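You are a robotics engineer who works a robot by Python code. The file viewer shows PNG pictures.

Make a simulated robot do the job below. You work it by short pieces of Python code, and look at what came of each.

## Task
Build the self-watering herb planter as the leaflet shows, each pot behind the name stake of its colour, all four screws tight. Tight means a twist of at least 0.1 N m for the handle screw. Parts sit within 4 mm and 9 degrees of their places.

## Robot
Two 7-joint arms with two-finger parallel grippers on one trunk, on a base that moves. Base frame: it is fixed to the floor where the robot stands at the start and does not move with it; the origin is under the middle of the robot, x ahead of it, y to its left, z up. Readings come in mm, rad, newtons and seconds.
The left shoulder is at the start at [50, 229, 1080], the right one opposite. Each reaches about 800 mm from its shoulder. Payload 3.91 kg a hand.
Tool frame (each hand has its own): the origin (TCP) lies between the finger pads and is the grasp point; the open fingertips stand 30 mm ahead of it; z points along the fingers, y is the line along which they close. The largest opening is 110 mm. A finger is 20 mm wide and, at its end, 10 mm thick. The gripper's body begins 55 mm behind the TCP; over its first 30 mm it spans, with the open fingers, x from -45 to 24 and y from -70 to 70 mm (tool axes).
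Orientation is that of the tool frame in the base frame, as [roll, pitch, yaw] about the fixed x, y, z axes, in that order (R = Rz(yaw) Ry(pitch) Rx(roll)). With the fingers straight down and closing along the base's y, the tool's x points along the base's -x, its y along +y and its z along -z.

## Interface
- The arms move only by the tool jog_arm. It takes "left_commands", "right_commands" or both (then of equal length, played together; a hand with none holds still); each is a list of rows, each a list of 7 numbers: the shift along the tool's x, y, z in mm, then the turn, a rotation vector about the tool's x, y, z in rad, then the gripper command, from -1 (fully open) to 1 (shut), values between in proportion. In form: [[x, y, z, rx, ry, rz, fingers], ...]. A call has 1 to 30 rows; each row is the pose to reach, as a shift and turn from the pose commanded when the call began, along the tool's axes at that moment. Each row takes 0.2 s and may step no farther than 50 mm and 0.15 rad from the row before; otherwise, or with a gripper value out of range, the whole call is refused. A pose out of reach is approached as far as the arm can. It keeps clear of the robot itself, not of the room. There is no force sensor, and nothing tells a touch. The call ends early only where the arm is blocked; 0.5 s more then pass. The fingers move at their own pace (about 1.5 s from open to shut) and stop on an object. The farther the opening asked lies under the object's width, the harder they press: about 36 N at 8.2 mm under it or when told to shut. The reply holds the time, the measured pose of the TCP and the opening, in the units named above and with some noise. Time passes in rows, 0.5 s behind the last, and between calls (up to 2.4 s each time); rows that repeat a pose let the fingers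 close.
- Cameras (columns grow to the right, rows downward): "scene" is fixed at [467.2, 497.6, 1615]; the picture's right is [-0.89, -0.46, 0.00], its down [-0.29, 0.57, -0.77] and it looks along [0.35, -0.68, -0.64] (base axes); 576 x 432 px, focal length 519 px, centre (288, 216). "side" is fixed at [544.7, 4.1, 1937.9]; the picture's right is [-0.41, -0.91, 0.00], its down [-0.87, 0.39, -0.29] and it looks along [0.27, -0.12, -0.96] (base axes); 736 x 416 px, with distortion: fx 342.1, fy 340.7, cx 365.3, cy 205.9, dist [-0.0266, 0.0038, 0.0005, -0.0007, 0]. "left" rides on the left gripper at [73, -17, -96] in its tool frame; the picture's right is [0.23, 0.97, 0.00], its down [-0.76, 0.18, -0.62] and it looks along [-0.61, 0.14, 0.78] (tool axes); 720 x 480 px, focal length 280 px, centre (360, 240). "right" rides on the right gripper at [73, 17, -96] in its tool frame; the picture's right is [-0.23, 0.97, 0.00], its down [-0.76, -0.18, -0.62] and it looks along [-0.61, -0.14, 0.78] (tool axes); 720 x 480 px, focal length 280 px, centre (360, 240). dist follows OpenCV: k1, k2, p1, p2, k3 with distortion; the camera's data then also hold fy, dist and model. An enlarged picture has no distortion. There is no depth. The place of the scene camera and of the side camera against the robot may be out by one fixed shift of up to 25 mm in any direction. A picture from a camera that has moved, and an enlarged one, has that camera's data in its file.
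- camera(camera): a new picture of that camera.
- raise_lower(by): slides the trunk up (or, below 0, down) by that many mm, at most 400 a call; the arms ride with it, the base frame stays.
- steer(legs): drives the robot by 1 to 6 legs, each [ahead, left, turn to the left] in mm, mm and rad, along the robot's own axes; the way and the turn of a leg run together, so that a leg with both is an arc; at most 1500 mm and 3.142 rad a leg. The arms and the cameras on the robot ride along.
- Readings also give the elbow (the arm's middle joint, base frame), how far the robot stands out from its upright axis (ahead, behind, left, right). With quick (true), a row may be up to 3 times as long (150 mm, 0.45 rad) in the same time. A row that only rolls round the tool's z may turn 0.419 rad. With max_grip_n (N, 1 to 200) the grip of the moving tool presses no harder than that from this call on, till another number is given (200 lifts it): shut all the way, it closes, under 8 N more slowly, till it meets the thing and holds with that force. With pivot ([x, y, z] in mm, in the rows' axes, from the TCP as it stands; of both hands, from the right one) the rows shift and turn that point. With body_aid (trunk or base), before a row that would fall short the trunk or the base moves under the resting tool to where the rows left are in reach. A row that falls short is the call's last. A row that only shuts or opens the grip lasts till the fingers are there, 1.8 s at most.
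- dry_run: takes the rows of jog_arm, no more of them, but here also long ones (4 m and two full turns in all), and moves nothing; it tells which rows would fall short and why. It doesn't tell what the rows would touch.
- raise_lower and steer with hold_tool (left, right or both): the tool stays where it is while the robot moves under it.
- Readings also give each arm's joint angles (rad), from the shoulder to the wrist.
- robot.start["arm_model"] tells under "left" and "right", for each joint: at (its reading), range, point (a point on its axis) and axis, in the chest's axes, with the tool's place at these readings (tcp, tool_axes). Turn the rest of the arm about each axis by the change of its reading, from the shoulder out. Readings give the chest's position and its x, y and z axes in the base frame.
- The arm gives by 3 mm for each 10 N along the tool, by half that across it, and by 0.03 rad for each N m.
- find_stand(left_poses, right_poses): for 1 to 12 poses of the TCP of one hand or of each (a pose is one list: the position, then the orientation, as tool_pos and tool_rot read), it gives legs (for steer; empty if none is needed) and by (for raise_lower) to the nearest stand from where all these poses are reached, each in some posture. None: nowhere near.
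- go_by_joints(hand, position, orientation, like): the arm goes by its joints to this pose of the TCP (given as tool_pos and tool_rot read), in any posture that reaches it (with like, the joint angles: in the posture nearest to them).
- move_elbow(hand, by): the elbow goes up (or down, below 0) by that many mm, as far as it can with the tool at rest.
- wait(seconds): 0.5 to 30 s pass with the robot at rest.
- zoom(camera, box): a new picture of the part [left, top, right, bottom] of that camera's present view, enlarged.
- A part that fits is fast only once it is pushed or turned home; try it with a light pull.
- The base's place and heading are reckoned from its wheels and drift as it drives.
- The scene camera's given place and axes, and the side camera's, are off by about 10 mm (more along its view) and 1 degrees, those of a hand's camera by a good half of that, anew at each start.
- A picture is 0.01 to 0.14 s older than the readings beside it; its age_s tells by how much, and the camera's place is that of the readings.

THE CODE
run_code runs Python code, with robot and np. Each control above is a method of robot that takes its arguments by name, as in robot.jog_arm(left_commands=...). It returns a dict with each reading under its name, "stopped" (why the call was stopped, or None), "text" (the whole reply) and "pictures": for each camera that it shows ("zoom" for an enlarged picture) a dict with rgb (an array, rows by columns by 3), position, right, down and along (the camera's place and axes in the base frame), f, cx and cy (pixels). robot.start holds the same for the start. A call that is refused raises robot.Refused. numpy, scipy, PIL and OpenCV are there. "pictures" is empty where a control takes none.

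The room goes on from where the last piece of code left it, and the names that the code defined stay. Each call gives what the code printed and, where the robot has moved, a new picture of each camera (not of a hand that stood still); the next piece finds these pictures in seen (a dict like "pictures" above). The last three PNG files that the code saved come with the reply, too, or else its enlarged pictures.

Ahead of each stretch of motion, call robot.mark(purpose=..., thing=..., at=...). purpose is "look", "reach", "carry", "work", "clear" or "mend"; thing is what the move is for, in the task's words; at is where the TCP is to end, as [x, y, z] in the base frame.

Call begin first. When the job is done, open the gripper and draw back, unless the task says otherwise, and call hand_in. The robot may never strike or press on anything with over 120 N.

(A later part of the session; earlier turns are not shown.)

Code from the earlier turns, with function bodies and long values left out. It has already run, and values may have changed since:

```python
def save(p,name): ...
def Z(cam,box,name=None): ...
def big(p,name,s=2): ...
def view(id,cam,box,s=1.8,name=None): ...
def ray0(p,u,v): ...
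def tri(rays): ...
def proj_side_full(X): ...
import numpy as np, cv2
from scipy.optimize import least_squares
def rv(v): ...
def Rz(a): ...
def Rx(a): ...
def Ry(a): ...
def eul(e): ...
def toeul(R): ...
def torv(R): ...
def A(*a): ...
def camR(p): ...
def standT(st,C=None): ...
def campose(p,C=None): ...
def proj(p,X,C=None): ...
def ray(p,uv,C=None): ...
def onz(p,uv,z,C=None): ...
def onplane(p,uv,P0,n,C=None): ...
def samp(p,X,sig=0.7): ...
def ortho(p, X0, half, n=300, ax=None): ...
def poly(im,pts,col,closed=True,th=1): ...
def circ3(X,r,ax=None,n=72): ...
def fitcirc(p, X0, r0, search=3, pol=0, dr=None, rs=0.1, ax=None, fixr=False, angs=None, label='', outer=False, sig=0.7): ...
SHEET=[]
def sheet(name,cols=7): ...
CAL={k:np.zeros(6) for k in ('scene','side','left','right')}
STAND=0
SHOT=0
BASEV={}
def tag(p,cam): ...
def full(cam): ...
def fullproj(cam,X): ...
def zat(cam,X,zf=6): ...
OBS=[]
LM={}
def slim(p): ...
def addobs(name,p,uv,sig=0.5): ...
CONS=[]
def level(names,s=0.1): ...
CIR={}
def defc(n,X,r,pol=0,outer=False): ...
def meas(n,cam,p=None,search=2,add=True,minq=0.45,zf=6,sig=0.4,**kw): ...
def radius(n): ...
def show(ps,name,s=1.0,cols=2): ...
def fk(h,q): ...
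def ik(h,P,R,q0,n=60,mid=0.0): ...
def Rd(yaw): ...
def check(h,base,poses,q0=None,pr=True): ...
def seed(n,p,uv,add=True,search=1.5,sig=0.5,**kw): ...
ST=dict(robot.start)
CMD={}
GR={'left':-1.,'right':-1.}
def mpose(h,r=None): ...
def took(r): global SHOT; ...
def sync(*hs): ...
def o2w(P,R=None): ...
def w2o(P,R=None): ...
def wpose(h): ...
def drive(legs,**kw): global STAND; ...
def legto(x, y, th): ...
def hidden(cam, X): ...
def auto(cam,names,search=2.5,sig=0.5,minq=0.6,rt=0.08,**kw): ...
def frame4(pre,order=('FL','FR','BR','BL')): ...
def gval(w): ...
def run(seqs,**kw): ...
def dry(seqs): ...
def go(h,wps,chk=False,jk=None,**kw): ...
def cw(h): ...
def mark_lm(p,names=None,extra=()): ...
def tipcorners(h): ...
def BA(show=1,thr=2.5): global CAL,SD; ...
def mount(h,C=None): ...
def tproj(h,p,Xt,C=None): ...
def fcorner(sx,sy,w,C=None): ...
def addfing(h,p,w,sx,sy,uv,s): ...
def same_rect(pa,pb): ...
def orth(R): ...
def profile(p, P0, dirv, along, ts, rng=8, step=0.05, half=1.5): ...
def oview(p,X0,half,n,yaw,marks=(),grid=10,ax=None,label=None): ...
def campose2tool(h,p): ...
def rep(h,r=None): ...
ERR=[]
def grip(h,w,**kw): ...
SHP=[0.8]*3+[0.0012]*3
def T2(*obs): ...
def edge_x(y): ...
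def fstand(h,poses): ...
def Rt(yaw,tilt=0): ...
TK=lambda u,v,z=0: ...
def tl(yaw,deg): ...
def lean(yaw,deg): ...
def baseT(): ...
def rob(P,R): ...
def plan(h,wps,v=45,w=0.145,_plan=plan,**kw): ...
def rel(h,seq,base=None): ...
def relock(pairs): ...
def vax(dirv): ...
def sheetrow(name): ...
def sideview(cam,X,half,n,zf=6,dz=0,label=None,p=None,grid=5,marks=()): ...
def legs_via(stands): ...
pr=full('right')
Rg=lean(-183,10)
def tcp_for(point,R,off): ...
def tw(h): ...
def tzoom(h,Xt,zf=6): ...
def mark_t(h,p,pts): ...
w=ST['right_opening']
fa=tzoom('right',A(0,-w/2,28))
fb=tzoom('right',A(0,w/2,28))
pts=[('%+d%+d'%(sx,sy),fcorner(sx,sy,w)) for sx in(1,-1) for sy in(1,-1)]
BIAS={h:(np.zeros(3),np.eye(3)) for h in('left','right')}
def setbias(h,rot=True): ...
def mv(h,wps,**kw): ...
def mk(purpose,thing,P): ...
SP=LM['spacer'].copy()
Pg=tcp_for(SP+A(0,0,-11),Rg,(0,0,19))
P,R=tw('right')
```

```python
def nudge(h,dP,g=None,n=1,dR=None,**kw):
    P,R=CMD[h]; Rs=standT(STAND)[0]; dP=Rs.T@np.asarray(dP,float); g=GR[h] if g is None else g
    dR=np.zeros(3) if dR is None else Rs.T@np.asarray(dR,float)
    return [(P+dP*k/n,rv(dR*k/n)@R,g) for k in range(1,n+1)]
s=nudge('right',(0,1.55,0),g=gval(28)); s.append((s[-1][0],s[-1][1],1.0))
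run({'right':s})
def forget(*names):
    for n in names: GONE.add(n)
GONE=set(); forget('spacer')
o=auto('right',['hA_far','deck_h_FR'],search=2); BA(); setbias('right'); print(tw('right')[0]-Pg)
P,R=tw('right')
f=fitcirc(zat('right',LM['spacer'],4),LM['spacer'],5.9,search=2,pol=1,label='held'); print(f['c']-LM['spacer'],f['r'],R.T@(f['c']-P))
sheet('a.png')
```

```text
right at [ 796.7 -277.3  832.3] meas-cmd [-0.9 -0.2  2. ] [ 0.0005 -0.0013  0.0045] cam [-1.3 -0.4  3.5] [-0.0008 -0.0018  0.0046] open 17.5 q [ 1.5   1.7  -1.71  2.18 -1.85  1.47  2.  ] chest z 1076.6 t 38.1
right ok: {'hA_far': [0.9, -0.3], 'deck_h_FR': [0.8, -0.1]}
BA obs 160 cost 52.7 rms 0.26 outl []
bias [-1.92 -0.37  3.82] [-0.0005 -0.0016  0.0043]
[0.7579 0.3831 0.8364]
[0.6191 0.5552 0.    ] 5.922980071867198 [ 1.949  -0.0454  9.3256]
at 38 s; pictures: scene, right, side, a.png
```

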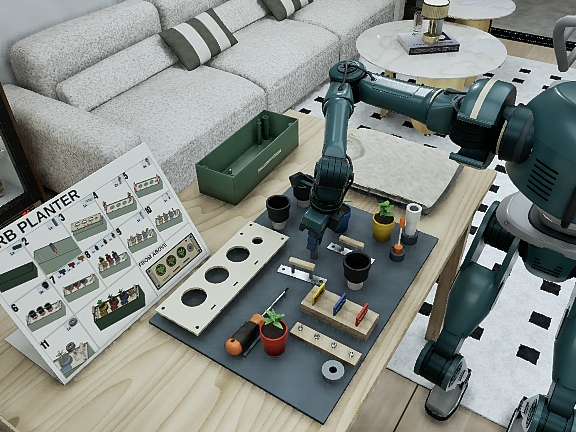

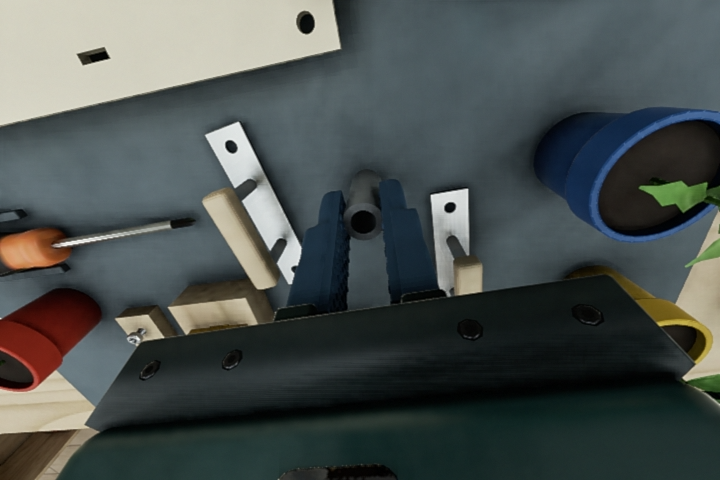

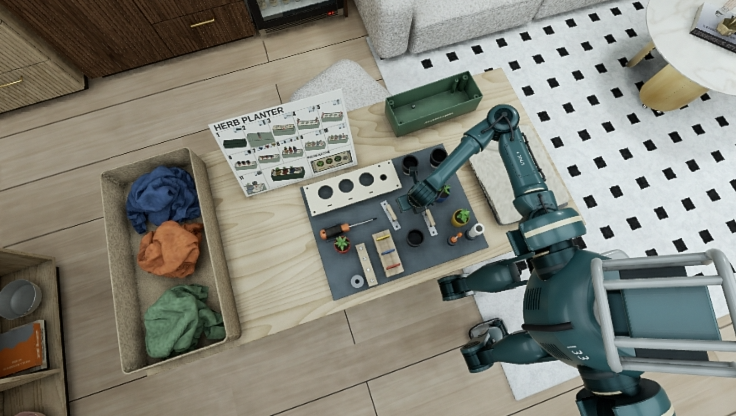

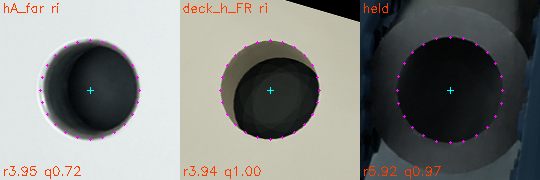

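```python
HELD=dict(top=R.T@(f['c']-P),ax=R.T@A(0,0,-1)); HELD['bot']=HELD['top']+55*HELD['ax']
c,a,L,W=frame4('boss_'); TK=lambda u,v,z=0: c+Rz(a)@A(u,v,z)
Rp=R.copy(); Pt=tcp_for(LM['stud']+A(0,0,-12),Rp,HELD['bot']); print(Pt)
mk('carry','overflow tube (grey spacer)',Pt)
r=mv('right',[(P+A(0,0,125),Rp),(Pt+A(-40,20,125),Rp),(Pt+A(0,0,100),Rp)],chk=True,blend=60)
CIR['stud']=dict(r=3.9,pol=0,outer=False)
o=auto('right',['boss_FL','boss_BL','boss_FR','boss_BR'],search=5,rt=0.15)
ps_=zat('right',LM['stud'],6); mark_lm(ps_,['stud']); sheetrow('a.png')
```

```text
[1152.0622 -478.7385  833.7275]
dry: every row is in reach
right at [1154.5 -479.1  930.6] meas-cmd [ 0.5 -0.7  0.7] [ 0.0005 -0.0013  0.0045] cam [-0.2 -1.5  1. ] [ 0.0001 -0.0011  0.003 ] open 17.5 q [ 1.6   1.78 -1.39  0.78 -1.81  1.56  0.47] chest z 1075.3 t 41.4
right ok: {'boss_FR': [1.4, -0.4]}
at 41 s; pictures: scene, right, side, a.png
```

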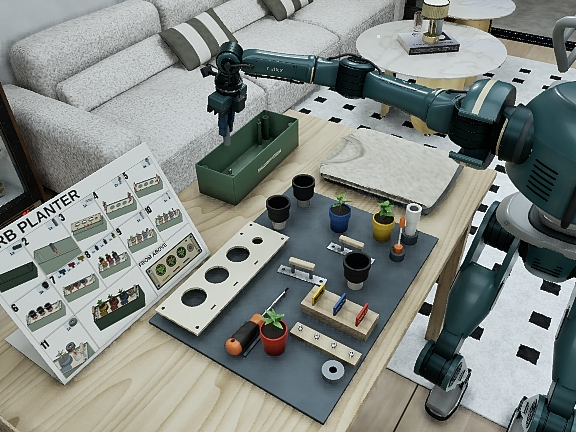

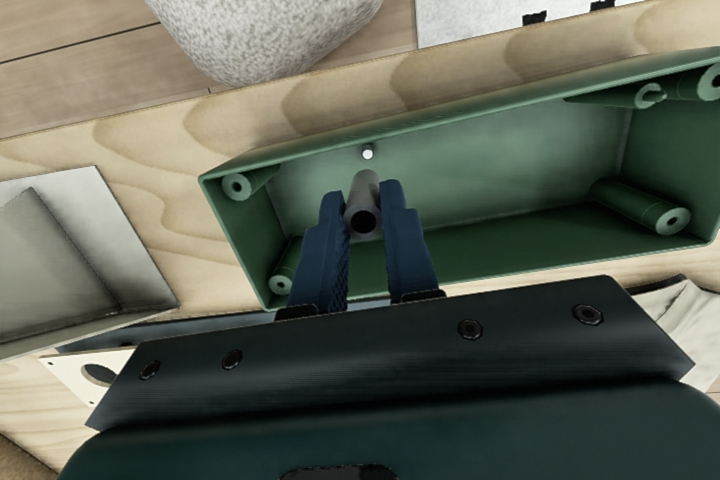

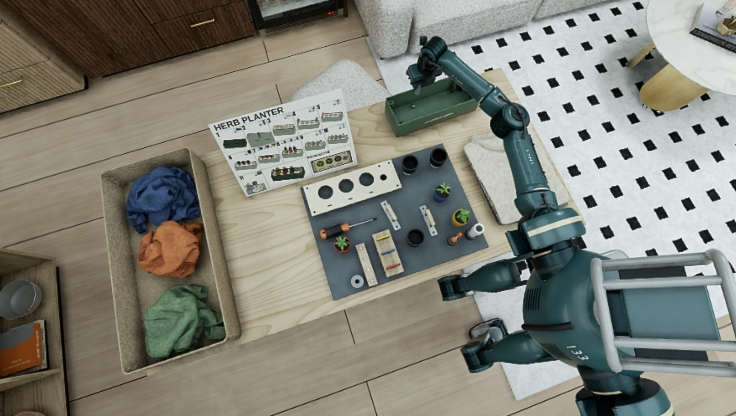

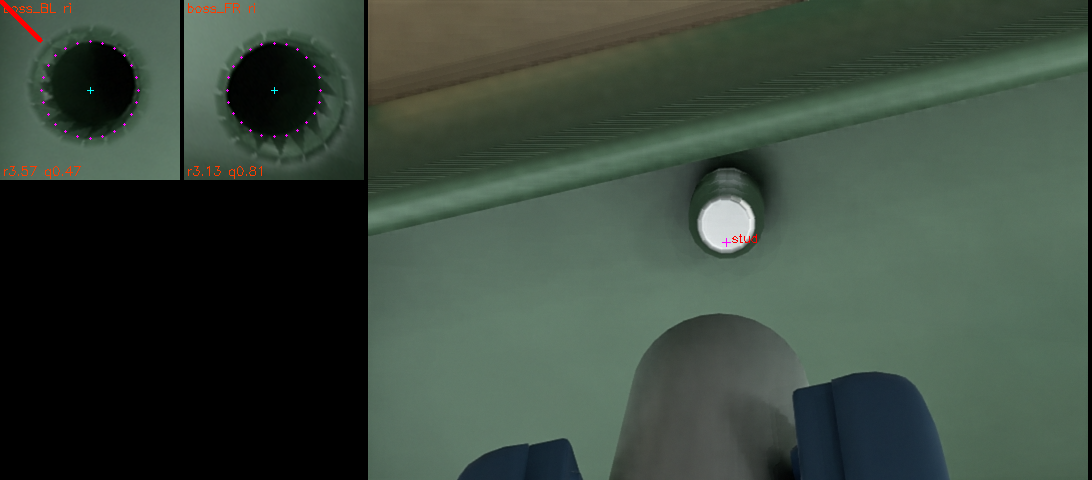

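```python
CIR['stud']=dict(r=3.55,pol=-1,outer=False)
for k in ('FL','BL','FR','BR'): CIR['boss_'+k]['r']=3.15
f=meas('stud','right',search=4,add=False,rs=0.05,dr=0.35); f1=fitcirc(f['p'],f['c'],4.2,search=0,pol=-1,dr=0.4,label='chamfer')
print(f['c']-LM['stud'],f['r'],f1['c']-f['c'])
fb=[meas('boss_'+k,'right',search=4,add=False,rs=0.04,dr=0.4) for k in ('FL','BL','BR')]
for k,x in zip(('FL','BL','BR'),fb): print(k,x['c']-LM['boss_'+k],x['r'],x['q'])
fs=meas('stud','side',search=2,add=False,rs=0.1); fc=meas('stud','scene',search=2,add=False,rs=0.1); print(fs['c']-LM['stud'],fc['c']-LM['stud'])
P,R=tw('right'); B=P+R@HELD['bot']; pb=zat('right',B,5)
g=fitcirc(pb,B,9.5,search=1,pol=0,angs=(-75,65),fixr=True,label='bottom'); print('bottom',g['c']-B,g['q'])
T=P+R@HELD['top']; g2=fitcirc(zat('right',T,4),T,5.92,search=1,pol=1,label='top'); print('top',g2['c']-T,g2['r'])
g3=fitcirc(zat('right',T,3),T,9.5,search=0,pol=0,dr=0.6,label='top out'); print('top',g3['c']-T,g3['r'])
sheet('a.png',5)
```

```text
[ 2.4717 -0.8495  0.    ] 4.015392980140876 [0.1318 0.2564 0.    ]
FL [ 2.3297 -0.4253  0.    ] 3.1447965288332917 0.7916666666666666
BL [ 2.2257 -0.5691  0.    ] 3.1706366127600045 0.6805555555555556
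BR [ 1.4693 -0.5638  0.    ] 3.0931710373351167 0.6111111111111112
[0.1738 0.1498 0.    ] [ 0.7542 -0.156   0.    ]
bottom [ 0.1532 -0.3419  0.    ] 0.95
top [ 0.037  -0.0217  0.    ] 5.92289611075376
top [0.053  0.0234 0.    ] 9.479640731532125
at 41 s; pictures: a.png
```

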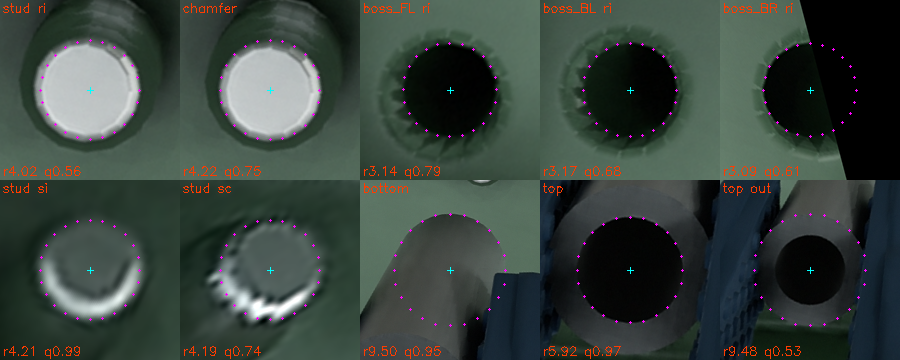

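```python
for o_ in OBS:
    if o_['n']=='stud': o_['s']=3
addobs('stud',f['p'],f1['uv'],0.7); addobs('stud',fs['p'],fs['uv'],0.5); addobs('stud',fc['p'],fc['uv'],1.5); CIR['stud']['r']=4.2
for k,x in zip(('FL','BL','BR'),fb): addobs('boss_'+k,x['p'],x['uv'],0.8)
HELD['bot']=R.T@(g['c']-P)
BA(2); setbias('right')
c,a,L,W=frame4('boss_'); print('tank',c,np.degrees(a),L,W,'stud',LM['stud'],Rz(-a)@(LM['stud']-c))
Rp=tw('right')[1]; Pt=tcp_for(LM['stud']+A(0,0,6),Rp,HELD['bot'])
mv('right',[(Pt,Rp)],v=25,vend=(20,10))
o=auto('right',['boss_FL','boss_BL','boss_FR','boss_BR'],search=3,rs=0.04,dr=0.4,sig=0.8,minq=0.55); BA(); setbias('right')
P,R=tw('right'); B=P+R@HELD['bot']; print('bottom - stud',B-LM['stud'])
sideview('scene',LM['stud'],(25,20),240,8,8,'scene',marks=[circ3(B,9.5),circ3(LM['stud'],4.2)])
sheetrow('a.png')
```

```text
BA obs 167 cost 58.6 rms 0.26 outl []
scene [-24.33  14.96   5.35] [ 0.0001 -0.0137  0.0124] sd [1.8 1.2 1.6] [0.0009 0.0017 0.0016]
side [-3.01 -2.8  -7.77] [-0.002  -0.0024 -0.0016] sd [2.2 1.7 1.6] [0.0016 0.0017 0.002 ]
left [-3.43  1.15 14.95] [0.0065 0.0032 0.0001] sd [0.2 0.5 0.8] [0.0017 0.0015 0.0013]
right [-1.57 -0.8   0.29] [-0.0022 -0.0035 -0.0011] sd [0.2 0.5 0.9] [0.0013 0.0011 0.0012]
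fing [-0.35  0.25 -0.07] [0. 0. 0.] sd [0.1 0.2 0.7] [0.6 1.  1. ]
st4 [  4.07 -10.13  -0.31] [0.     0.0001 0.0314] sd [1.5 1.3 0.5] [0.0006 0.0006 0.0021]
bias [-1.05 -1.43  0.93] [ 0.0005 -0.0007  0.004 ]
tank [1118.785  -535.1807  842.0674] -92.96079232669119 305.2255614110542 91.7946796073828 stud [1157.5564 -479.2845  780.8266] [-57.8242  35.8325 -61.2407]
right at [1155.9 -477.4  851.3] meas-cmd [0.9 0.1 1.5] [ 0.0005 -0.0013  0.0045] cam [ 0.5 -0.8  0.6] [-0.0001 -0.0024  0.0036] open 17.5 q [ 1.58  1.78 -1.75  0.78 -1.54  1.3   0.5 ] chest z 1075.3 t 42.8
right ok: {'boss_BL': [2.2, -2.0]}
BA obs 168 cost 63.1 rms 0.26 outl []
bias [-0.5  -0.35  1.29] [ 0.0003 -0.0021  0.0038]
bottom - stud [-0.068   1.3984  6.9664]
at 43 s; pictures: scene, right, side, a.png
```

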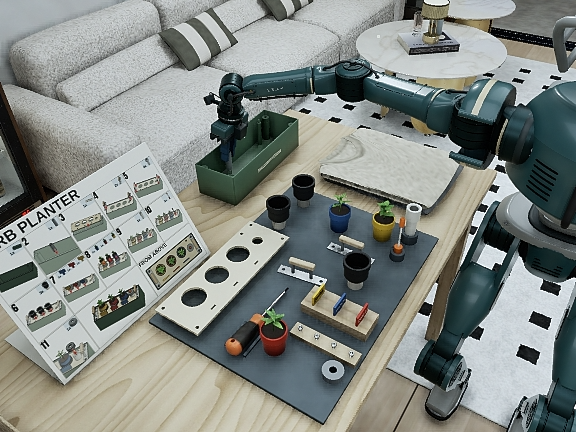

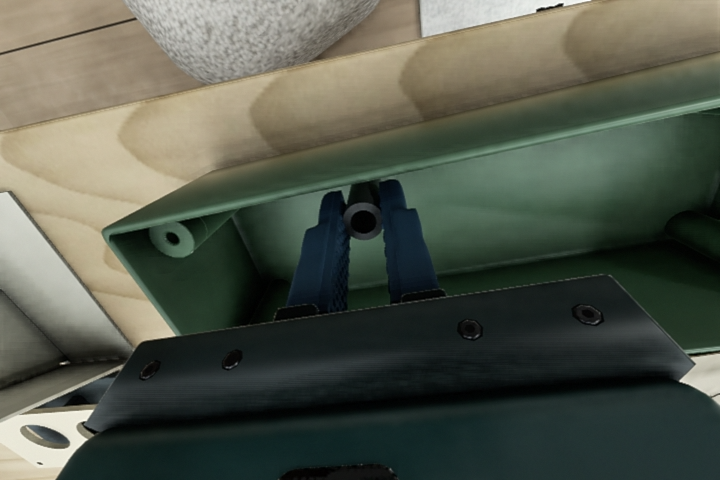

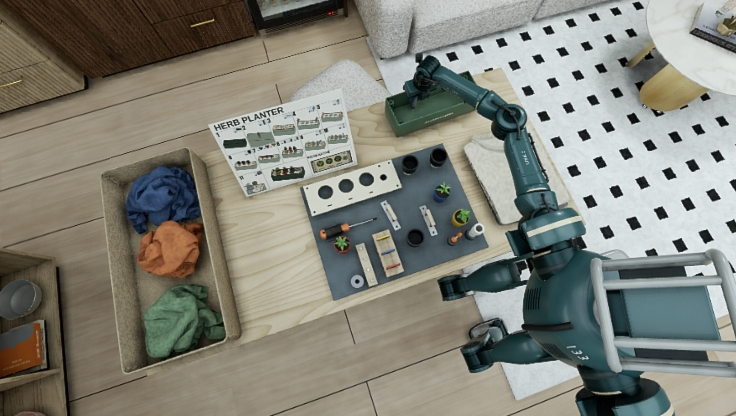

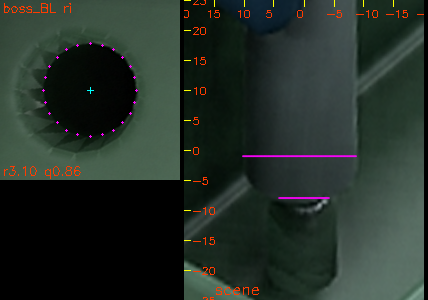

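```python
PICS={}
def full(cam):
    p=tag(robot.camera(camera=cam)['pictures'][cam],cam); BASEV[cam]=p
    if cam in('left','right'): PICS[p['shot']]=p
    return p
s=nudge('right',(0,-0.7,-4),n=1); run({'right':s+[(s[-1][0]+A(0,0,-3*k),s[-1][1],1.0) for k in range(1,8)]})
P,R=tw('right'); B=P+R@HELD['bot']; print('bottom - stud',B-LM['stud'])
sideview('scene',LM['stud'],(25,20),240,8,8,'scene',marks=[circ3(B,9.5),circ3(LM['stud'],4.2)])
sheetrow('a.png')
```

```text
right at [1156.  -478.5  833.5] meas-cmd [ 0.9 -0.3  8.7] [ 0.0018 -0.0094 -0.0011] cam [-2.  -0.6  9.6] [ 0.0012 -0.0075  0.0011] open 17.2 q [ 1.58  1.76 -1.85  0.75 -1.46  1.22  0.49] chest z 1076.5 t 44.7
bottom - stud [-1.1872  0.5343 -9.6685]
at 45 s; pictures: scene, right, side, a.png
```

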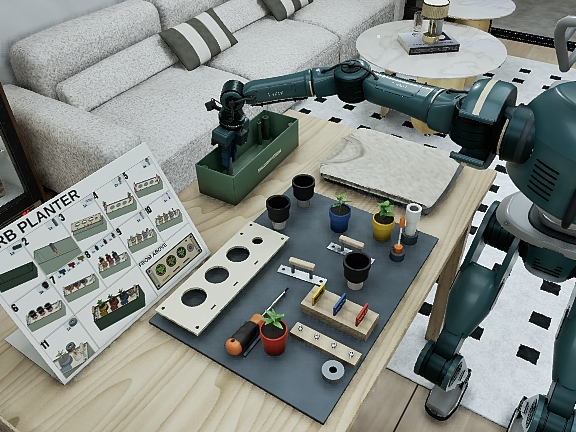

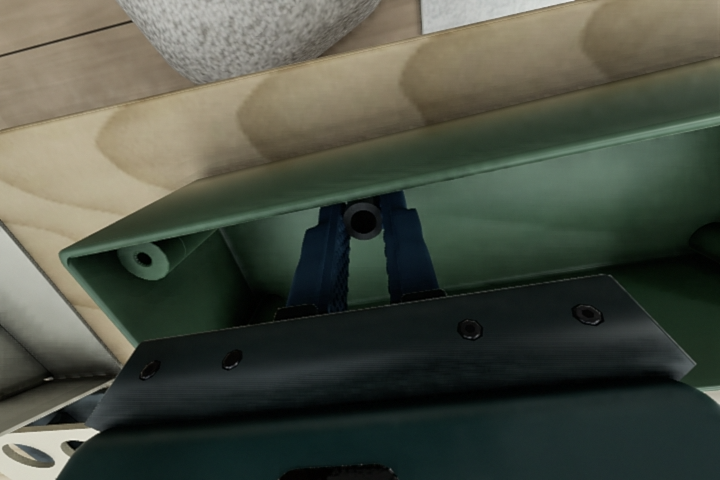

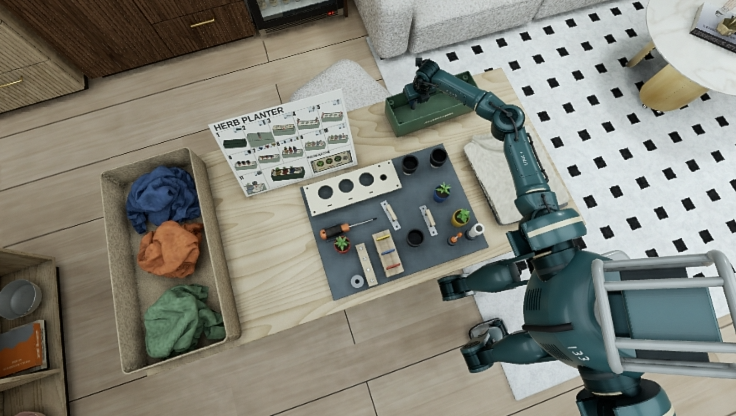

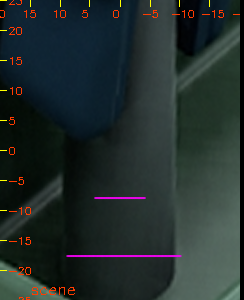

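```python
mk('work','overflow tube (grey spacer)',Pt+A(0,0,-18))
p0_=sideview('scene',LM['stud'],(25,20),300,8,-8,'before')
run({'right':nudge('right',(0,0,-4),n=2)})
sideview('scene',LM['stud'],(25,20),300,8,-8,'pressed')
run({'right':nudge('right',(0,0,11.5+2.5),n=3)})
sideview('scene',LM['stud'],(25,20),300,8,-8,'pulled')
sheetrow('a.png')
```

```text
right at [1156.  -478.5  833.4] meas-cmd [ 0.9 -0.3 12.6] [ 0.0017 -0.0104 -0.0021] cam [-0.5 -0.5 13.9] [ 0.001  -0.0112  0.0001] open 17.2 q [ 1.57  1.76 -1.85  0.75 -1.45  1.22  0.49] chest z 1074.6 t 45.3
right at [1155.3 -478.3  837.5] meas-cmd [ 0.2 -0.   2.7] [-0.0018 -0.0031  0.0031] cam [-0.4 -0.8  3.3] [-0.003  -0.0036  0.0019] open 17.2 q [ 1.56  1.77 -1.81  0.77 -1.48  1.25  0.49] chest z 1076.4 t 46.4
at 46 s; pictures: scene, right, side, a.png
```

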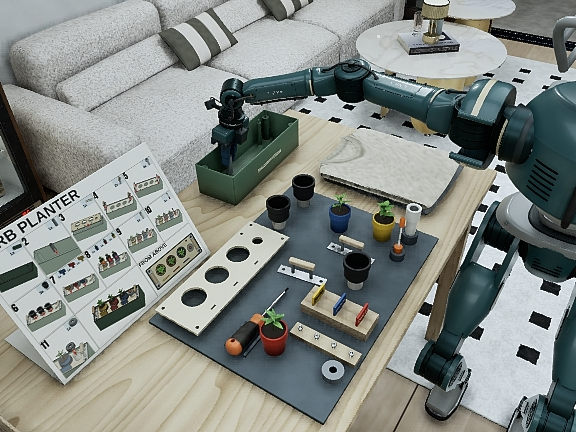

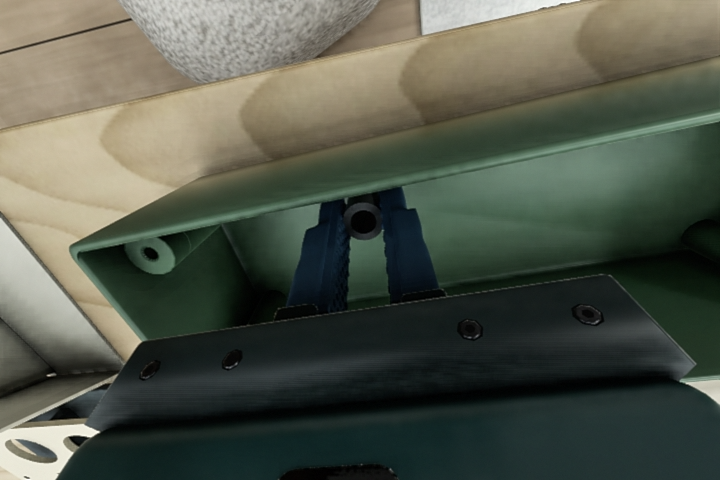

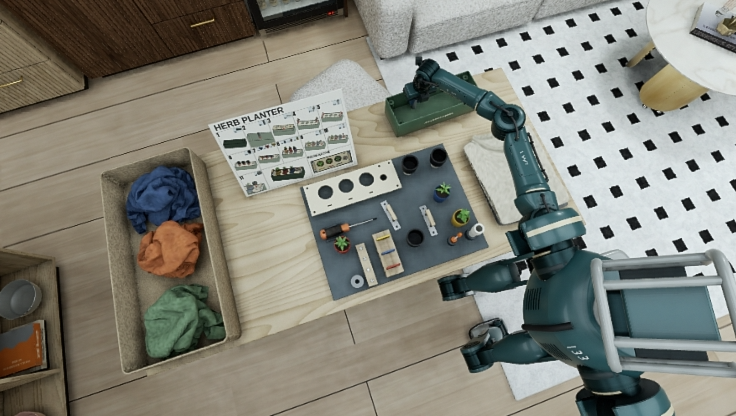

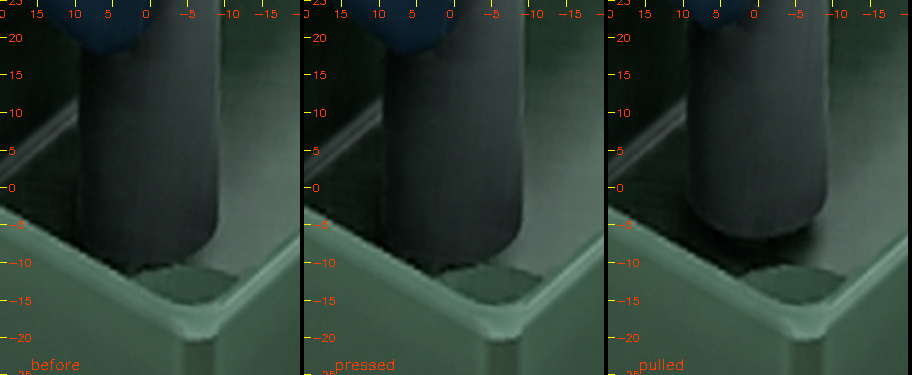

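```python
def pnp(h,names,**kw):
    n0=len(OBS); o=auto(h,names,**kw); return o
def fastpose(h,obs):
    # tool pose from this shot's sightings only (landmarks and mount held fixed)
    k='sh%s%d'%(h[0],SHOT); CAL.setdefault(k,np.zeros(6)); ob=[o for o in OBS if o['p']['shot']==k[2:] and o['p']['cam']==h]
    def f(x):
        C=dict(CAL); C[k]=x*SHP
        return np.concatenate([x]+[(proj(o['p'],LM[o['n']],C)-o['uv'])/o['s'] for o in ob])
    s=least_squares(f,np.zeros(6)); CAL[k]=s.x*SHP; return tw(h)
mk('mend','overflow tube (grey spacer)',Pt+A(0,0,-18))
z0=CMD['right'][0].copy(); R0=CMD['right'][1]
def zseq(h,zs,g=None): 
    P,R=CMD[h]; return [(P+A(0,0,z),R,GR[h] if g is None else g) for z in zs]
run({'right':zseq('right',[4,8,10,10,7,4,1,-1])})
sideview('scene',LM['stud'],(25,20),300,8,-8,'-1')
run({'right':zseq('right',[-2])})
sideview('scene',LM['stud'],(25,20),300,8,-8,'-3')
run({'right':zseq('right',[-2])})
sideview('scene',LM['stud'],(25,20),300,8,-8,'-5')
sheetrow('a.png')
```

```text
right at [1155.4 -479.3  835.5] meas-cmd [ 0.3 -1.   1.7] [-0.0038 -0.0029  0.0028] cam [-1.5 -0.1  1.3] [-0.0039 -0.0041  0.0013] open 17.2 q [ 1.55  1.77 -1.82  0.76 -1.47  1.24  0.49] chest z 1076.4 t 48.2
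right at [1156.7 -478.6  834.9] meas-cmd [ 1.6 -0.4  3.1] [-0.0049 -0.0048  0.0006] cam [-0.7  0.6  2. ] [-0.0059 -0.0069  0.0013] open 17.2 q [ 1.55  1.77 -1.82  0.77 -1.47  1.23  0.5 ] chest z 1076.5 t 48.6
right at [1156.6 -478.8  834.8] meas-cmd [ 1.5 -0.6  5. ] [-0.0039 -0.0049  0.0008] cam [-1.5  0.3  5. ] [-0.0042 -0.0072  0.0004] open 17.2 q [ 1.55  1.77 -1.82  0.77 -1.46  1.23  0.5 ] chest z 1076.6 t 49.1
at 49 s; pictures: scene, right, side, a.png
```

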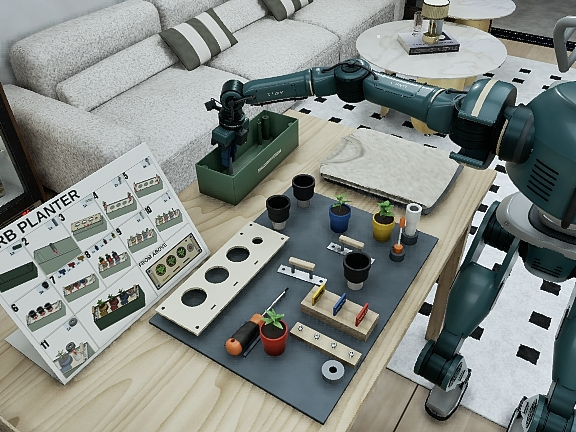

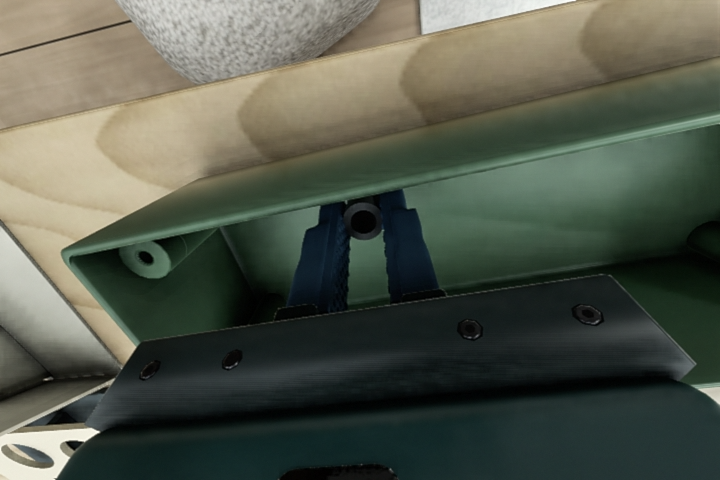

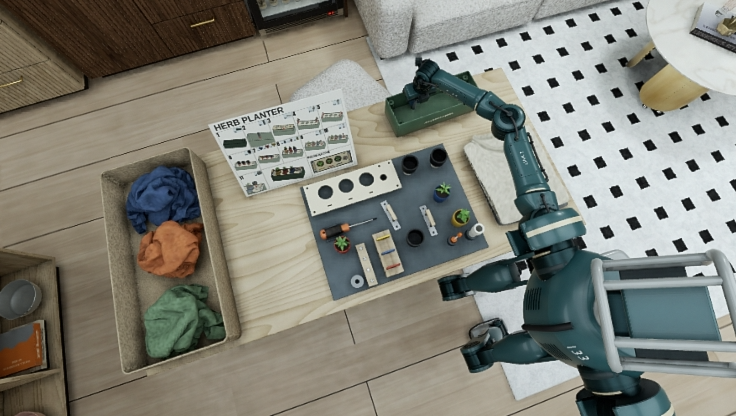

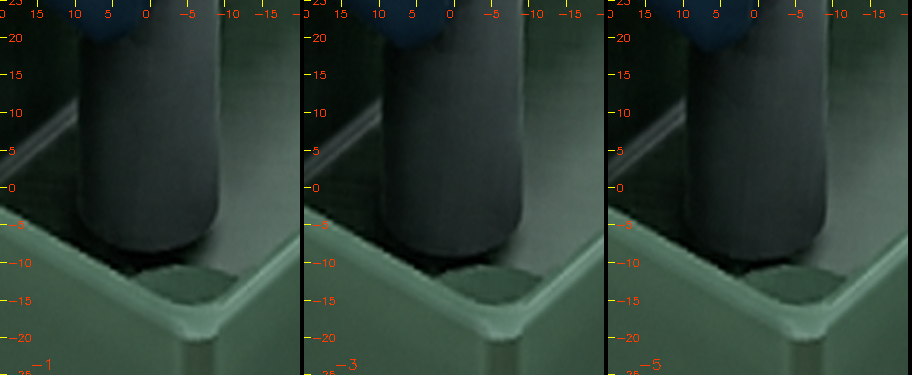

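```python
mk('work','overflow tube (grey spacer)',Pt+A(0,0,-18))
run({'right':zseq('right',[-3,-6,-8])})
sideview('scene',LM['stud'],(25,20),300,8,-8,'-13')
run({'right':zseq('right',[3,6,8,9.3,10])})
sideview('scene',LM['stud'],(25,20),300,8,-8,'-3')
sheetrow('a.png')
```

```text
right at [1156.6 -478.7  832.1] meas-cmd [ 1.5 -0.5 10.3] [-0.0004 -0.0122 -0.0025] cam [-1.1 -0.6 12.4] [ 0.0003 -0.0122 -0.0031] open 17.2 q [ 1.55  1.76 -1.84  0.76 -1.44  1.21  0.49] chest z 1075.9 t 49.8
right at [1156.8 -478.7  832.1] meas-cmd [ 1.7 -0.5  0.3] [ 0.0009 -0.0083  0.0027] cam [-0.7 -1.2  2.1] [-0.0006 -0.0098  0.002 ] open 17.1 q [ 1.54  1.77 -1.82  0.78 -1.46  1.22  0.5 ] chest z 1076.0 t 51.0
at 51 s; pictures: scene, side, a.png
```

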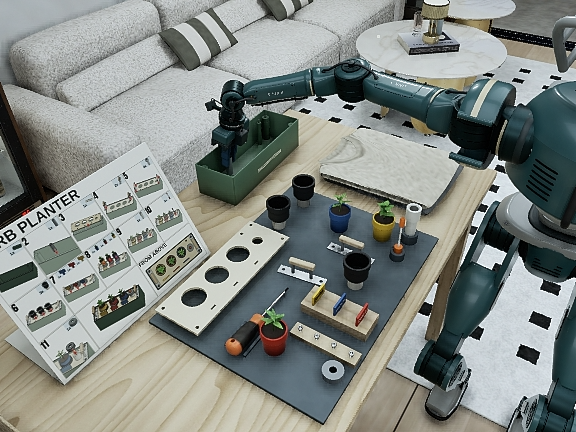

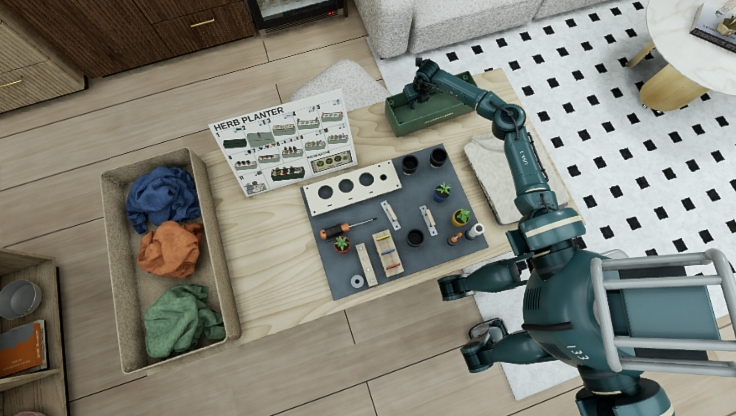

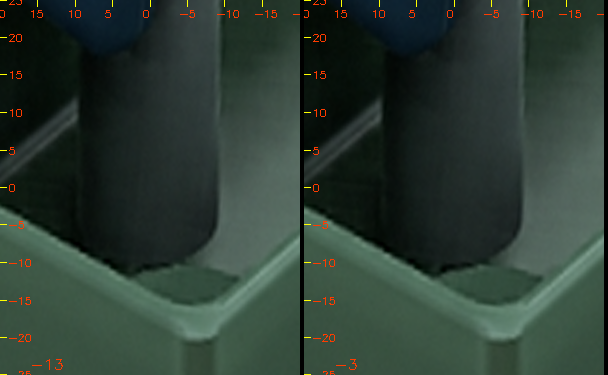

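```python
mk('clear','overflow tube (grey spacer)',cw('right')[0]+A(0,0,90))
run({'right':nudge('right',(0,0,-1),g=gval(34))+[]})
if ST['right_opening']<25: grip('right',34)
cd,ad,Ld,Wd=frame4('deck_h_'); print(cd,np.degrees(ad),Ld,Wd)
DL={n:Rz(-ad)@(LM[n]-cd) for n in ('deck_h_BL','deck_h_FL','deck_h_BR','deck_h_FR','deck_key','deck_1','deck_2','deck_3','deck_tube','m_slot1','m_slot2','m_slot3')}
for n in DL: print(n,np.round(DL[n],2))
web=(LM['deck_2']+LM['deck_3'])/2; Rg=lean(np.degrees(ad)-90,6); Pg=tcp_for(web+A(0,0,-3),Rg,(0,0,19))
P=cw('right')[0]
mk('reach','deck plate',Pg)
r=go('right',[(P+A(0,0,95),None),(P+A(-60,70,115),Rg,gval(44)),(Pg+A(0,-30,140),Rg),(Pg+A(0,0,80),Rg)],chk=True,blend=50)
o=auto('right',['deck_h_BL','deck_h_FL','deck_h_BR','deck_h_FR','deck_key','deck_tube','hA_far','hA_near','hB_far'],search=4)
BA(); o=auto('right',['deck_1','deck_2','deck_3'],search=0,dr=1.0); BA(); setbias('right')
sheet('a.png',8)
```

```text
right at [1156.1 -478.   833.4] meas-cmd [1.  0.2 2.6] [-0.0038 -0.0029  0.0008] cam [-0.6  0.5  3. ] [-0.0038 -0.0026  0.0011] open 34.4 q [ 1.54  1.76 -1.82  0.76 -1.45  1.23  0.5 ] chest z 1076.2 t 51.8
[ 941.8966 -127.249   797.0172] -95.62951685823425 305.5018270985133 91.87859413997539
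deck_h_BL [-152.74   45.96   -0.01]
deck_h_FL [-152.76  -45.96    0.01]
deck_h_BR [152.71  45.92   0.01]
deck_h_FR [152.79 -45.92  -0.01]
deck_key [115.77  45.94   0.01]
deck_1 [-95.87  11.97  -0.  ]
deck_2 [-19.98  11.98  -0.  ]
deck_3 [55.87 11.98 -0.  ]
deck_tube [115.81   0.01   0.01]
m_slot1 [-95.7  -40.27   0.19]
m_slot2 [-20.08 -40.03   0.19]
m_slot3 [ 55.57 -40.16   0.15]
dry: every row is in reach
right at [ 950.6 -145.8  893.7] meas-cmd [0.5 0.2 0.8] [-0.0015  0.001   0.0006] cam [-1.5  0.3  2.9] [-0.0012  0.0002  0.0002] open 44.4 q [ 1.38  1.29 -1.3   1.21 -1.76  1.63  1.45] chest z 1079.7 t 55.0
right ok: {'deck_h_BL': [-1.0, 1.9], 'deck_h_FL': [-1.7, 2.0], 'deck_h_BR': [-1.1, -0.2], 'deck_h_FR': [-1.6, -0.1], 'deck_key': [-1.2, -0.1], 'deck_tube': [-1.4, -0.0]}
BA obs 174 cost 68.1 rms 0.26 outl []
right ok: {'deck_1': [0.0, -0.1], 'deck_2': [-0.0, -0.1], 'deck_3': [-0.0, -0.1]}
BA obs 177 cost 68.5 rms 0.26 outl []
bias [-0.81  0.08  1.93] [-0.0024  0.      0.0003]
at 55 s; pictures: scene, right, side, a.png
```

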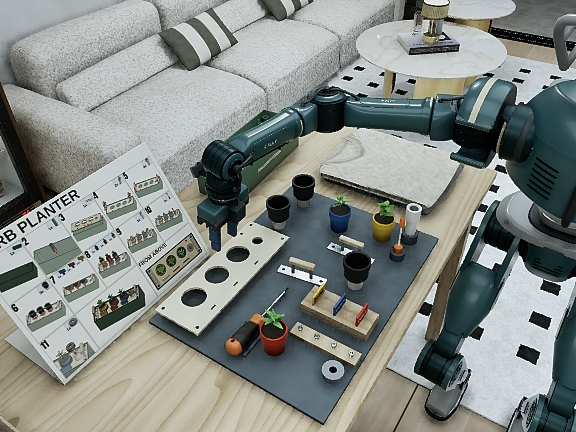

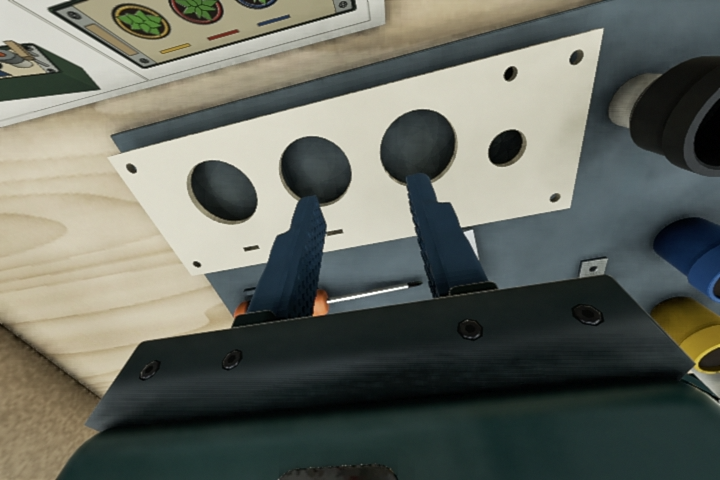

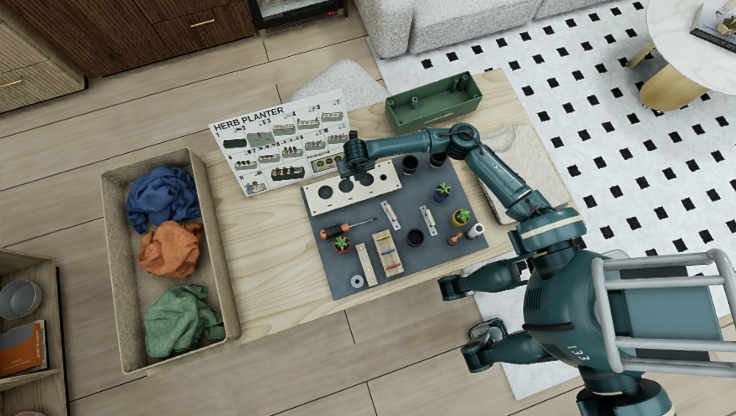

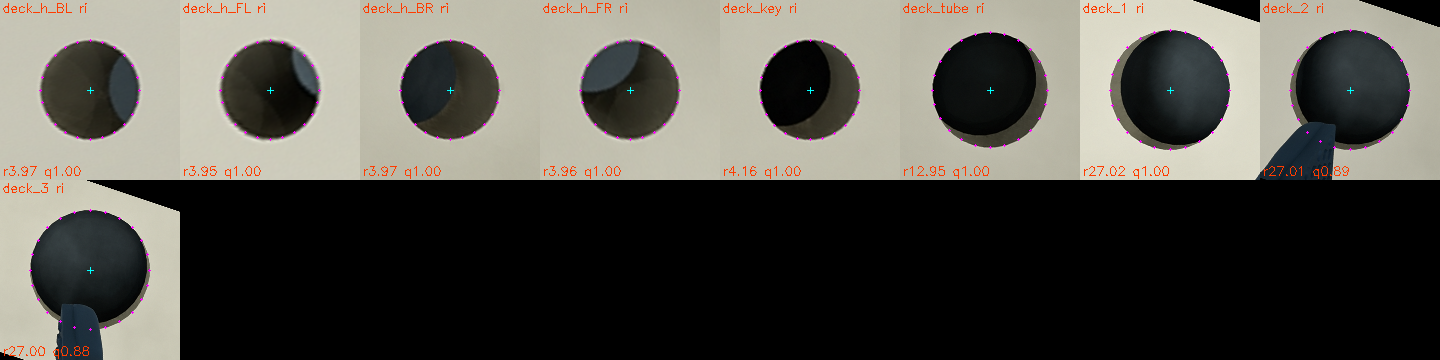

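```python
CONS.append((['deck_h_FL','deck_h_FR','deck_h_BL','deck_h_BR'],lambda a_,b_,c_,d_:A(np.linalg.norm(a_-b_)-306,np.linalg.norm(c_-d_)-306)/0.05))
BA(2); setbias('right')
cd,ad,Ld,Wd=frame4('deck_h_'); c,a,L,W=frame4('boss_'); print(cd,np.degrees(ad),Ld,Wd,c,np.degrees(a),L,W)
DL={'deck_h_BL':A(-153,46,0),'deck_h_FL':A(-153,-46,0),'deck_h_BR':A(153,46,0),'deck_h_FR':A(153,-46,0),'deck_key':A(116,46,0),'deck_1':A(-96,12,0),'deck_2':A(-20,12,0),'deck_3':A(56,12,0),'deck_tube':A(116,0,0)}
for k in ('deck_1','deck_2','deck_3'): CIR[k]['r']=27
for k in ('deck_h_BL','deck_h_FL','deck_h_BR','deck_h_FR'): CIR[k]['r']=3.95
CIR['deck_tube']['r']=12.95; CIR['deck_key']['r']=4.15
for k in ('hA_far','hA_near','hB_far','hB_near'): CIR[k]['r']=3.9
for k,(u,v) in (('BR',(163,56)),('FL',(-163,-56))):
    X=cd+Rz(ad)@A(u,v,0); oview(zat('right',X,6),X,10,240,ad,grid=2,marks=[X],label='deck '+k)
for k,(u,v) in (('BR',(164,57)),('FL',(-164,-57)),('BL',(-164,57))):
    X=TK(u,v,16); oview(zat('side',X,8),X,10,240,a,grid=2,marks=[X],label='rim '+k)
X=TK(-58,36,-17); oview(zat('side',X,8),X,25,240,a,grid=10,marks=[X],label='spacer')
sheetrow('a.png')
```

```text
BA obs 177 cost 71.0 rms 0.26 outl []
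scene [-24.46  16.18   7.01] [-0.0001 -0.014   0.0122] sd [1.8 1.  1.4] [0.0008 0.0017 0.0015]
side [-3.32 -2.87 -5.77] [-0.0016 -0.0029 -0.0018] sd [2.1 1.6 1.3] [0.0015 0.0016 0.002 ]
left [-3.46  1.12 14.78] [ 0.0064  0.0035 -0.0001] sd [0.2 0.5 0.8] [0.0017 0.0014 0.0013]
right [-1.64 -0.79  0.07] [-0.0018 -0.0033 -0.0011] sd [0.2 0.5 0.9] [0.0011 0.001  0.0011]
fing [-0.32  0.3   0.  ] [0. 0. 0.] sd [0.1 0.2 0.7] [0.6 1.  1. ]
st4 [  5.07 -10.58  -0.41] [-0.0004  0.0002  0.0316] sd [1.4 1.2 0.5] [0.0006 0.0006 0.002 ]
bias [-0.63  0.25  1.95] [-0.0024 -0.0001  0.0002]
[ 942.6711 -127.2374  796.7572] -95.61263706496233 305.9946464713005 91.9904374953772 [1120.6536 -536.2213  841.4633] -92.95608154897002 305.98521587877815 92.00077002483093
at 55 s; pictures: a.png
```

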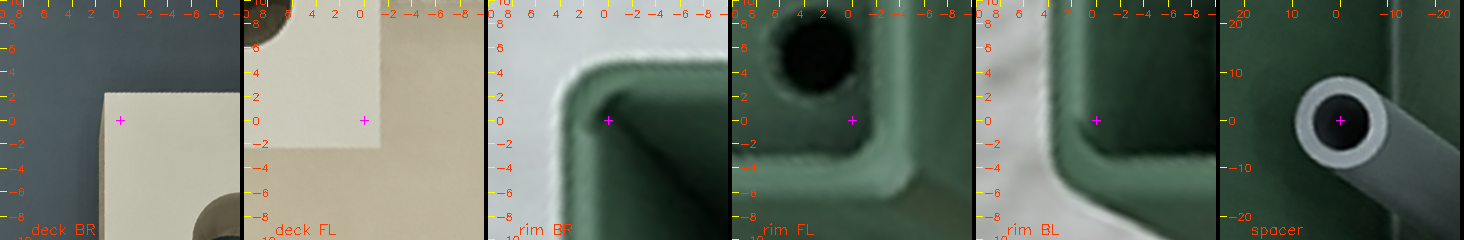

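```python
web=(LM['deck_2']+LM['deck_3'])/2; Rg=lean(np.degrees(ad)-90,6); Pg=tcp_for(web+A(0,0,-3),Rg,(0,0,19))
mk('reach','deck plate',Pg)
mv('right',[(Pg,Rg)],v=28,vend=(20,12))
o=auto('right',['deck_h_BL','deck_h_BR','deck_key','deck_tube'],search=3); BA(); setbias('right')
P,R=tw('right'); print('err',P-Pg,torv(R@Rg.T))
sheet('a.png',8)
```

```text
right at [ 950.9 -144.3  810. ] meas-cmd [-0.7  2.1 -0.7] [-0.0043  0.0012  0.0007] cam [-2.   2.3  0.5] [-0.0059  0.002   0.001 ] open 44.4 q [ 1.22  1.25 -1.34  1.17 -1.74  1.42  1.46] chest z 1079.7 t 56.4
right ok: {'deck_h_BL': [0.2, -0.7], 'deck_key': [0.1, -0.6], 'deck_tube': [0.0, -0.7]}
BA obs 180 cost 71.8 rms 0.26 outl []
bias [-2.09  2.74  0.48] [-0.0056  0.0016  0.001 ]
err [-1.4994  2.539  -1.4634] [-0.0032  0.0017  0.0009]
at 56 s; pictures: scene, right, side, a.png
```

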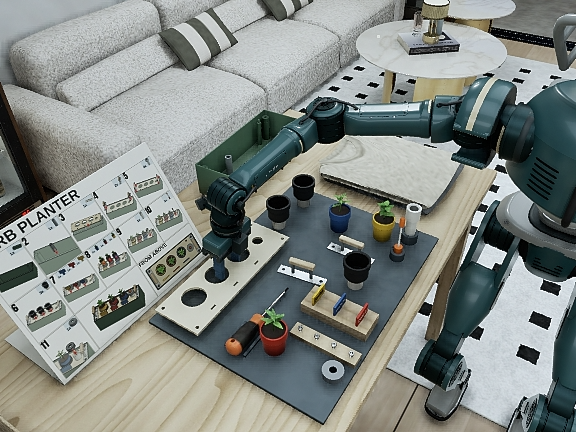

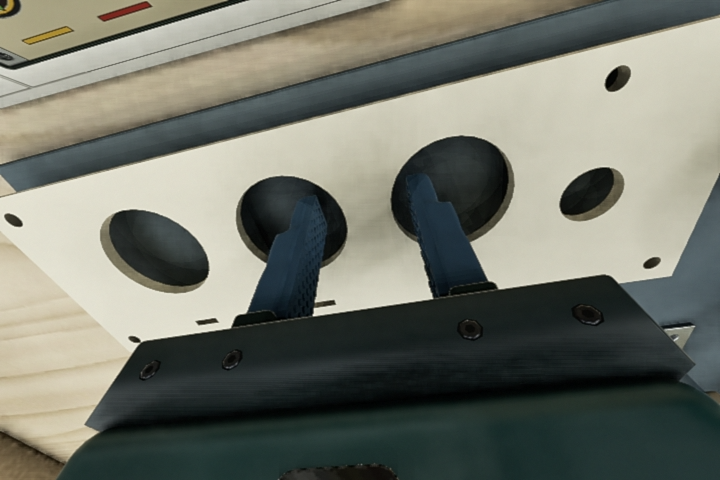

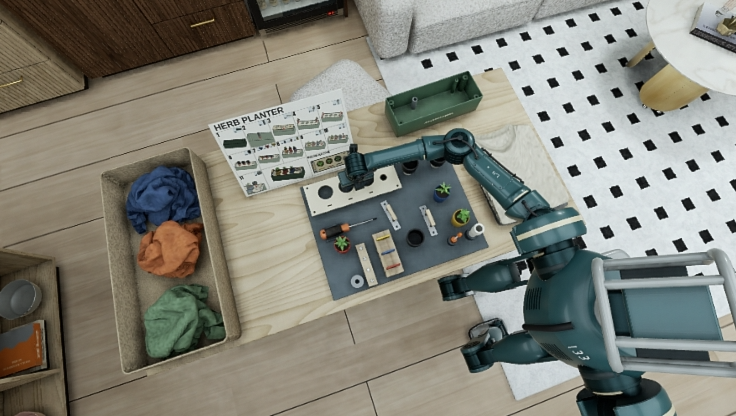

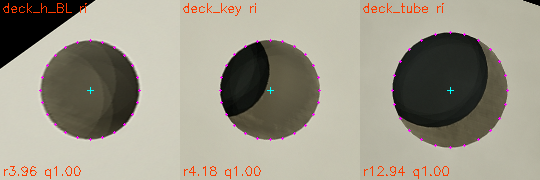

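```python
p_old=BASEV['right']; pn=robot.camera(camera='right')['pictures']['right']; print(p_old['position'],pn['position'],pn['age_s'])
for n in ('deck_key','deck_h_BL'):
    f=meas(n,'right',search=2,add=False); print(n,f['c']-LM[n])
sheet('a.png')
for e in ERR[-16:]: print(e[0],e[2],np.round(e[3],1),np.round(e[5],1),np.round(e[6],4))
```

```text
[1016.  -178.6  915. ] [1016.  -178.6  915. ] 0.045
deck_key [0.0009 0.0035 0.    ]
deck_h_BL [0.0039 0.001  0.    ]
right 13 [-1.1 -0.   2.4] [-2.1  1.2  2.7] [ 0.0004 -0.0003  0.0018]
right 14 [-0.2 -2.3  3.4] [-1.8 -0.7  3.9] [-0.0003 -0.0016  0.0029]
right 15 [-0.9 -0.2  2. ] [-1.3 -0.4  3.5] [-0.0008 -0.0018  0.0046]
right 16 [ 0.5 -0.7  0.7] [-0.2 -1.5  1. ] [ 0.0001 -0.0011  0.003 ]
right 17 [0.9 0.1 1.5] [ 0.5 -0.8  0.6] [-0.0001 -0.0024  0.0036]
right 18 [ 0.9 -0.3  8.7] [-2.  -0.6  9.6] [ 0.0012 -0.0075  0.0011]
right 19 [ 0.9 -0.3 12.6] [-0.5 -0.5 13.9] [ 0.001  -0.0112  0.0001]
right 20 [ 0.2 -0.   2.7] [-0.4 -0.8  3.3] [-0.003  -0.0036  0.0019]
right 21 [ 0.3 -1.   1.7] [-1.5 -0.1  1.3] [-0.0039 -0.0041  0.0013]
right 22 [ 1.6 -0.4  3.1] [-0.7  0.6  2. ] [-0.0059 -0.0069  0.0013]
right 23 [ 1.5 -0.6  5. ] [-1.5  0.3  5. ] [-0.0042 -0.0072  0.0004]
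right 24 [ 1.5 -0.5 10.3] [-1.1 -0.6 12.4] [ 0.0003 -0.0122 -0.0031]
right 25 [ 1.7 -0.5  0.3] [-0.7 -1.2  2.1] [-0.0006 -0.0098  0.002 ]
right 26 [1.  0.2 2.6] [-0.6  0.5  3. ] [-0.0038 -0.0026  0.0011]
right 27 [0.5 0.2 0.8] [-1.5  0.3  2.9] [-0.0012  0.0002  0.0002]
right 28 [-0.7  2.1 -0.7] [-2.   2.3  0.5] [-0.0059  0.002   0.001 ]
at 56 s; pictures: a.png
```

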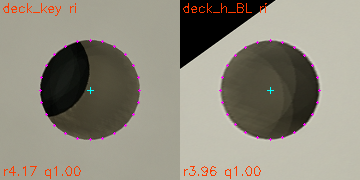

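```python
s=nudge('right',(1.4,-2.4,0.5),g=gval(36),dR=(0.003,-0.001,0)); s.append((s[-1][0],s[-1][1],1.0))
run({'right':s})
DN=list(DL); forget(*DN)
def fit_held_plate(h,model,Tguess,names,search=2,show=True,dr=None):
    # pose of a held flat part in the tool frame from its holes; Tguess=(pos,R) in the tool frame
    P,R=tw(h); o_=[]
    for n in names:
        X=P+R@(Tguess[0]+Tguess[1]@model[n]); ax=(R@Tguess[1]).T
        uv=fullproj(h,X)
        if not(8<uv[0]<712 and 8<uv[1]<472): continue
        r0=CIR[n]['r']; dist=(X-campose(BASEV[h])[0])@campose(BASEV[h])[1][:,2]
        p=zat(h,X,float(np.clip(150/((r0+search)/dist*280),1.5,6)))
        f=fitcirc(p,X,r0,search=search if r0<20 else 0,dr=(dr or (None if r0<20 else 1.5)),pol=1,outer=True,ax=ax,rs=0.05,label=n)
        if f['q']>0.6: o_.append((n,p,f['uv'],f['r']/np.linalg.norm(f['c']-campose(p)[0])))
    def T(x): return Tguess[0]+x[:3], rv(x[3:])@Tguess[1]
    def f(x):
        t,Q=T(x); return np.concatenate([x/A(3,3,3,.05,.05,.05)]+[(tproj(h,p,t+Q@model[n])-uv)/0.5 for n,p,uv,_ in o_])
    s=least_squares(f,np.zeros(6)); print('held fit',[o[0] for o in o_],np.round(s.x[:3],2),np.round(s.x[3:],4),'res',np.round(s.fun[6:],1))
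    return T(s.x)
Tg=(R.T@(cd-P)-R.T@A(1.4,-2.4,0.5),R.T@Rz(ad))
Td=fit_held_plate('right',DL,Tg,['deck_h_BL','deck_key','deck_tube','deck_h_FR','deck_1'],search=3)
sheet('a.png',8); print(Td[0],torv(Td[1]@Tg[1].T))
```

```text
right at [ 951.9 -147.3  812.1] meas-cmd [-1.   1.5  0.9] [-0.0019  0.0036  0.0012] cam [-1.5  2.3  1.8] [-0.0017  0.0045 -0.0004] open 20.8 q [ 1.21  1.27 -1.34  1.18 -1.73  1.41  1.46] chest z 1079.7 t 57.3
held fit ['deck_h_BL', 'deck_key', 'deck_tube', 'deck_h_FR', 'deck_1'] [-0.27 -0.07  1.17] [-0.0057  0.0014  0.0007] res [-0.  -0.   0.   0.  -0.2 -0.   0.1 -0.   0.1  0.1]
[-11.6326 -18.0151  14.946 ] [-0.0057  0.0014  0.0007]
at 57 s; pictures: scene, right, side, a.png
```

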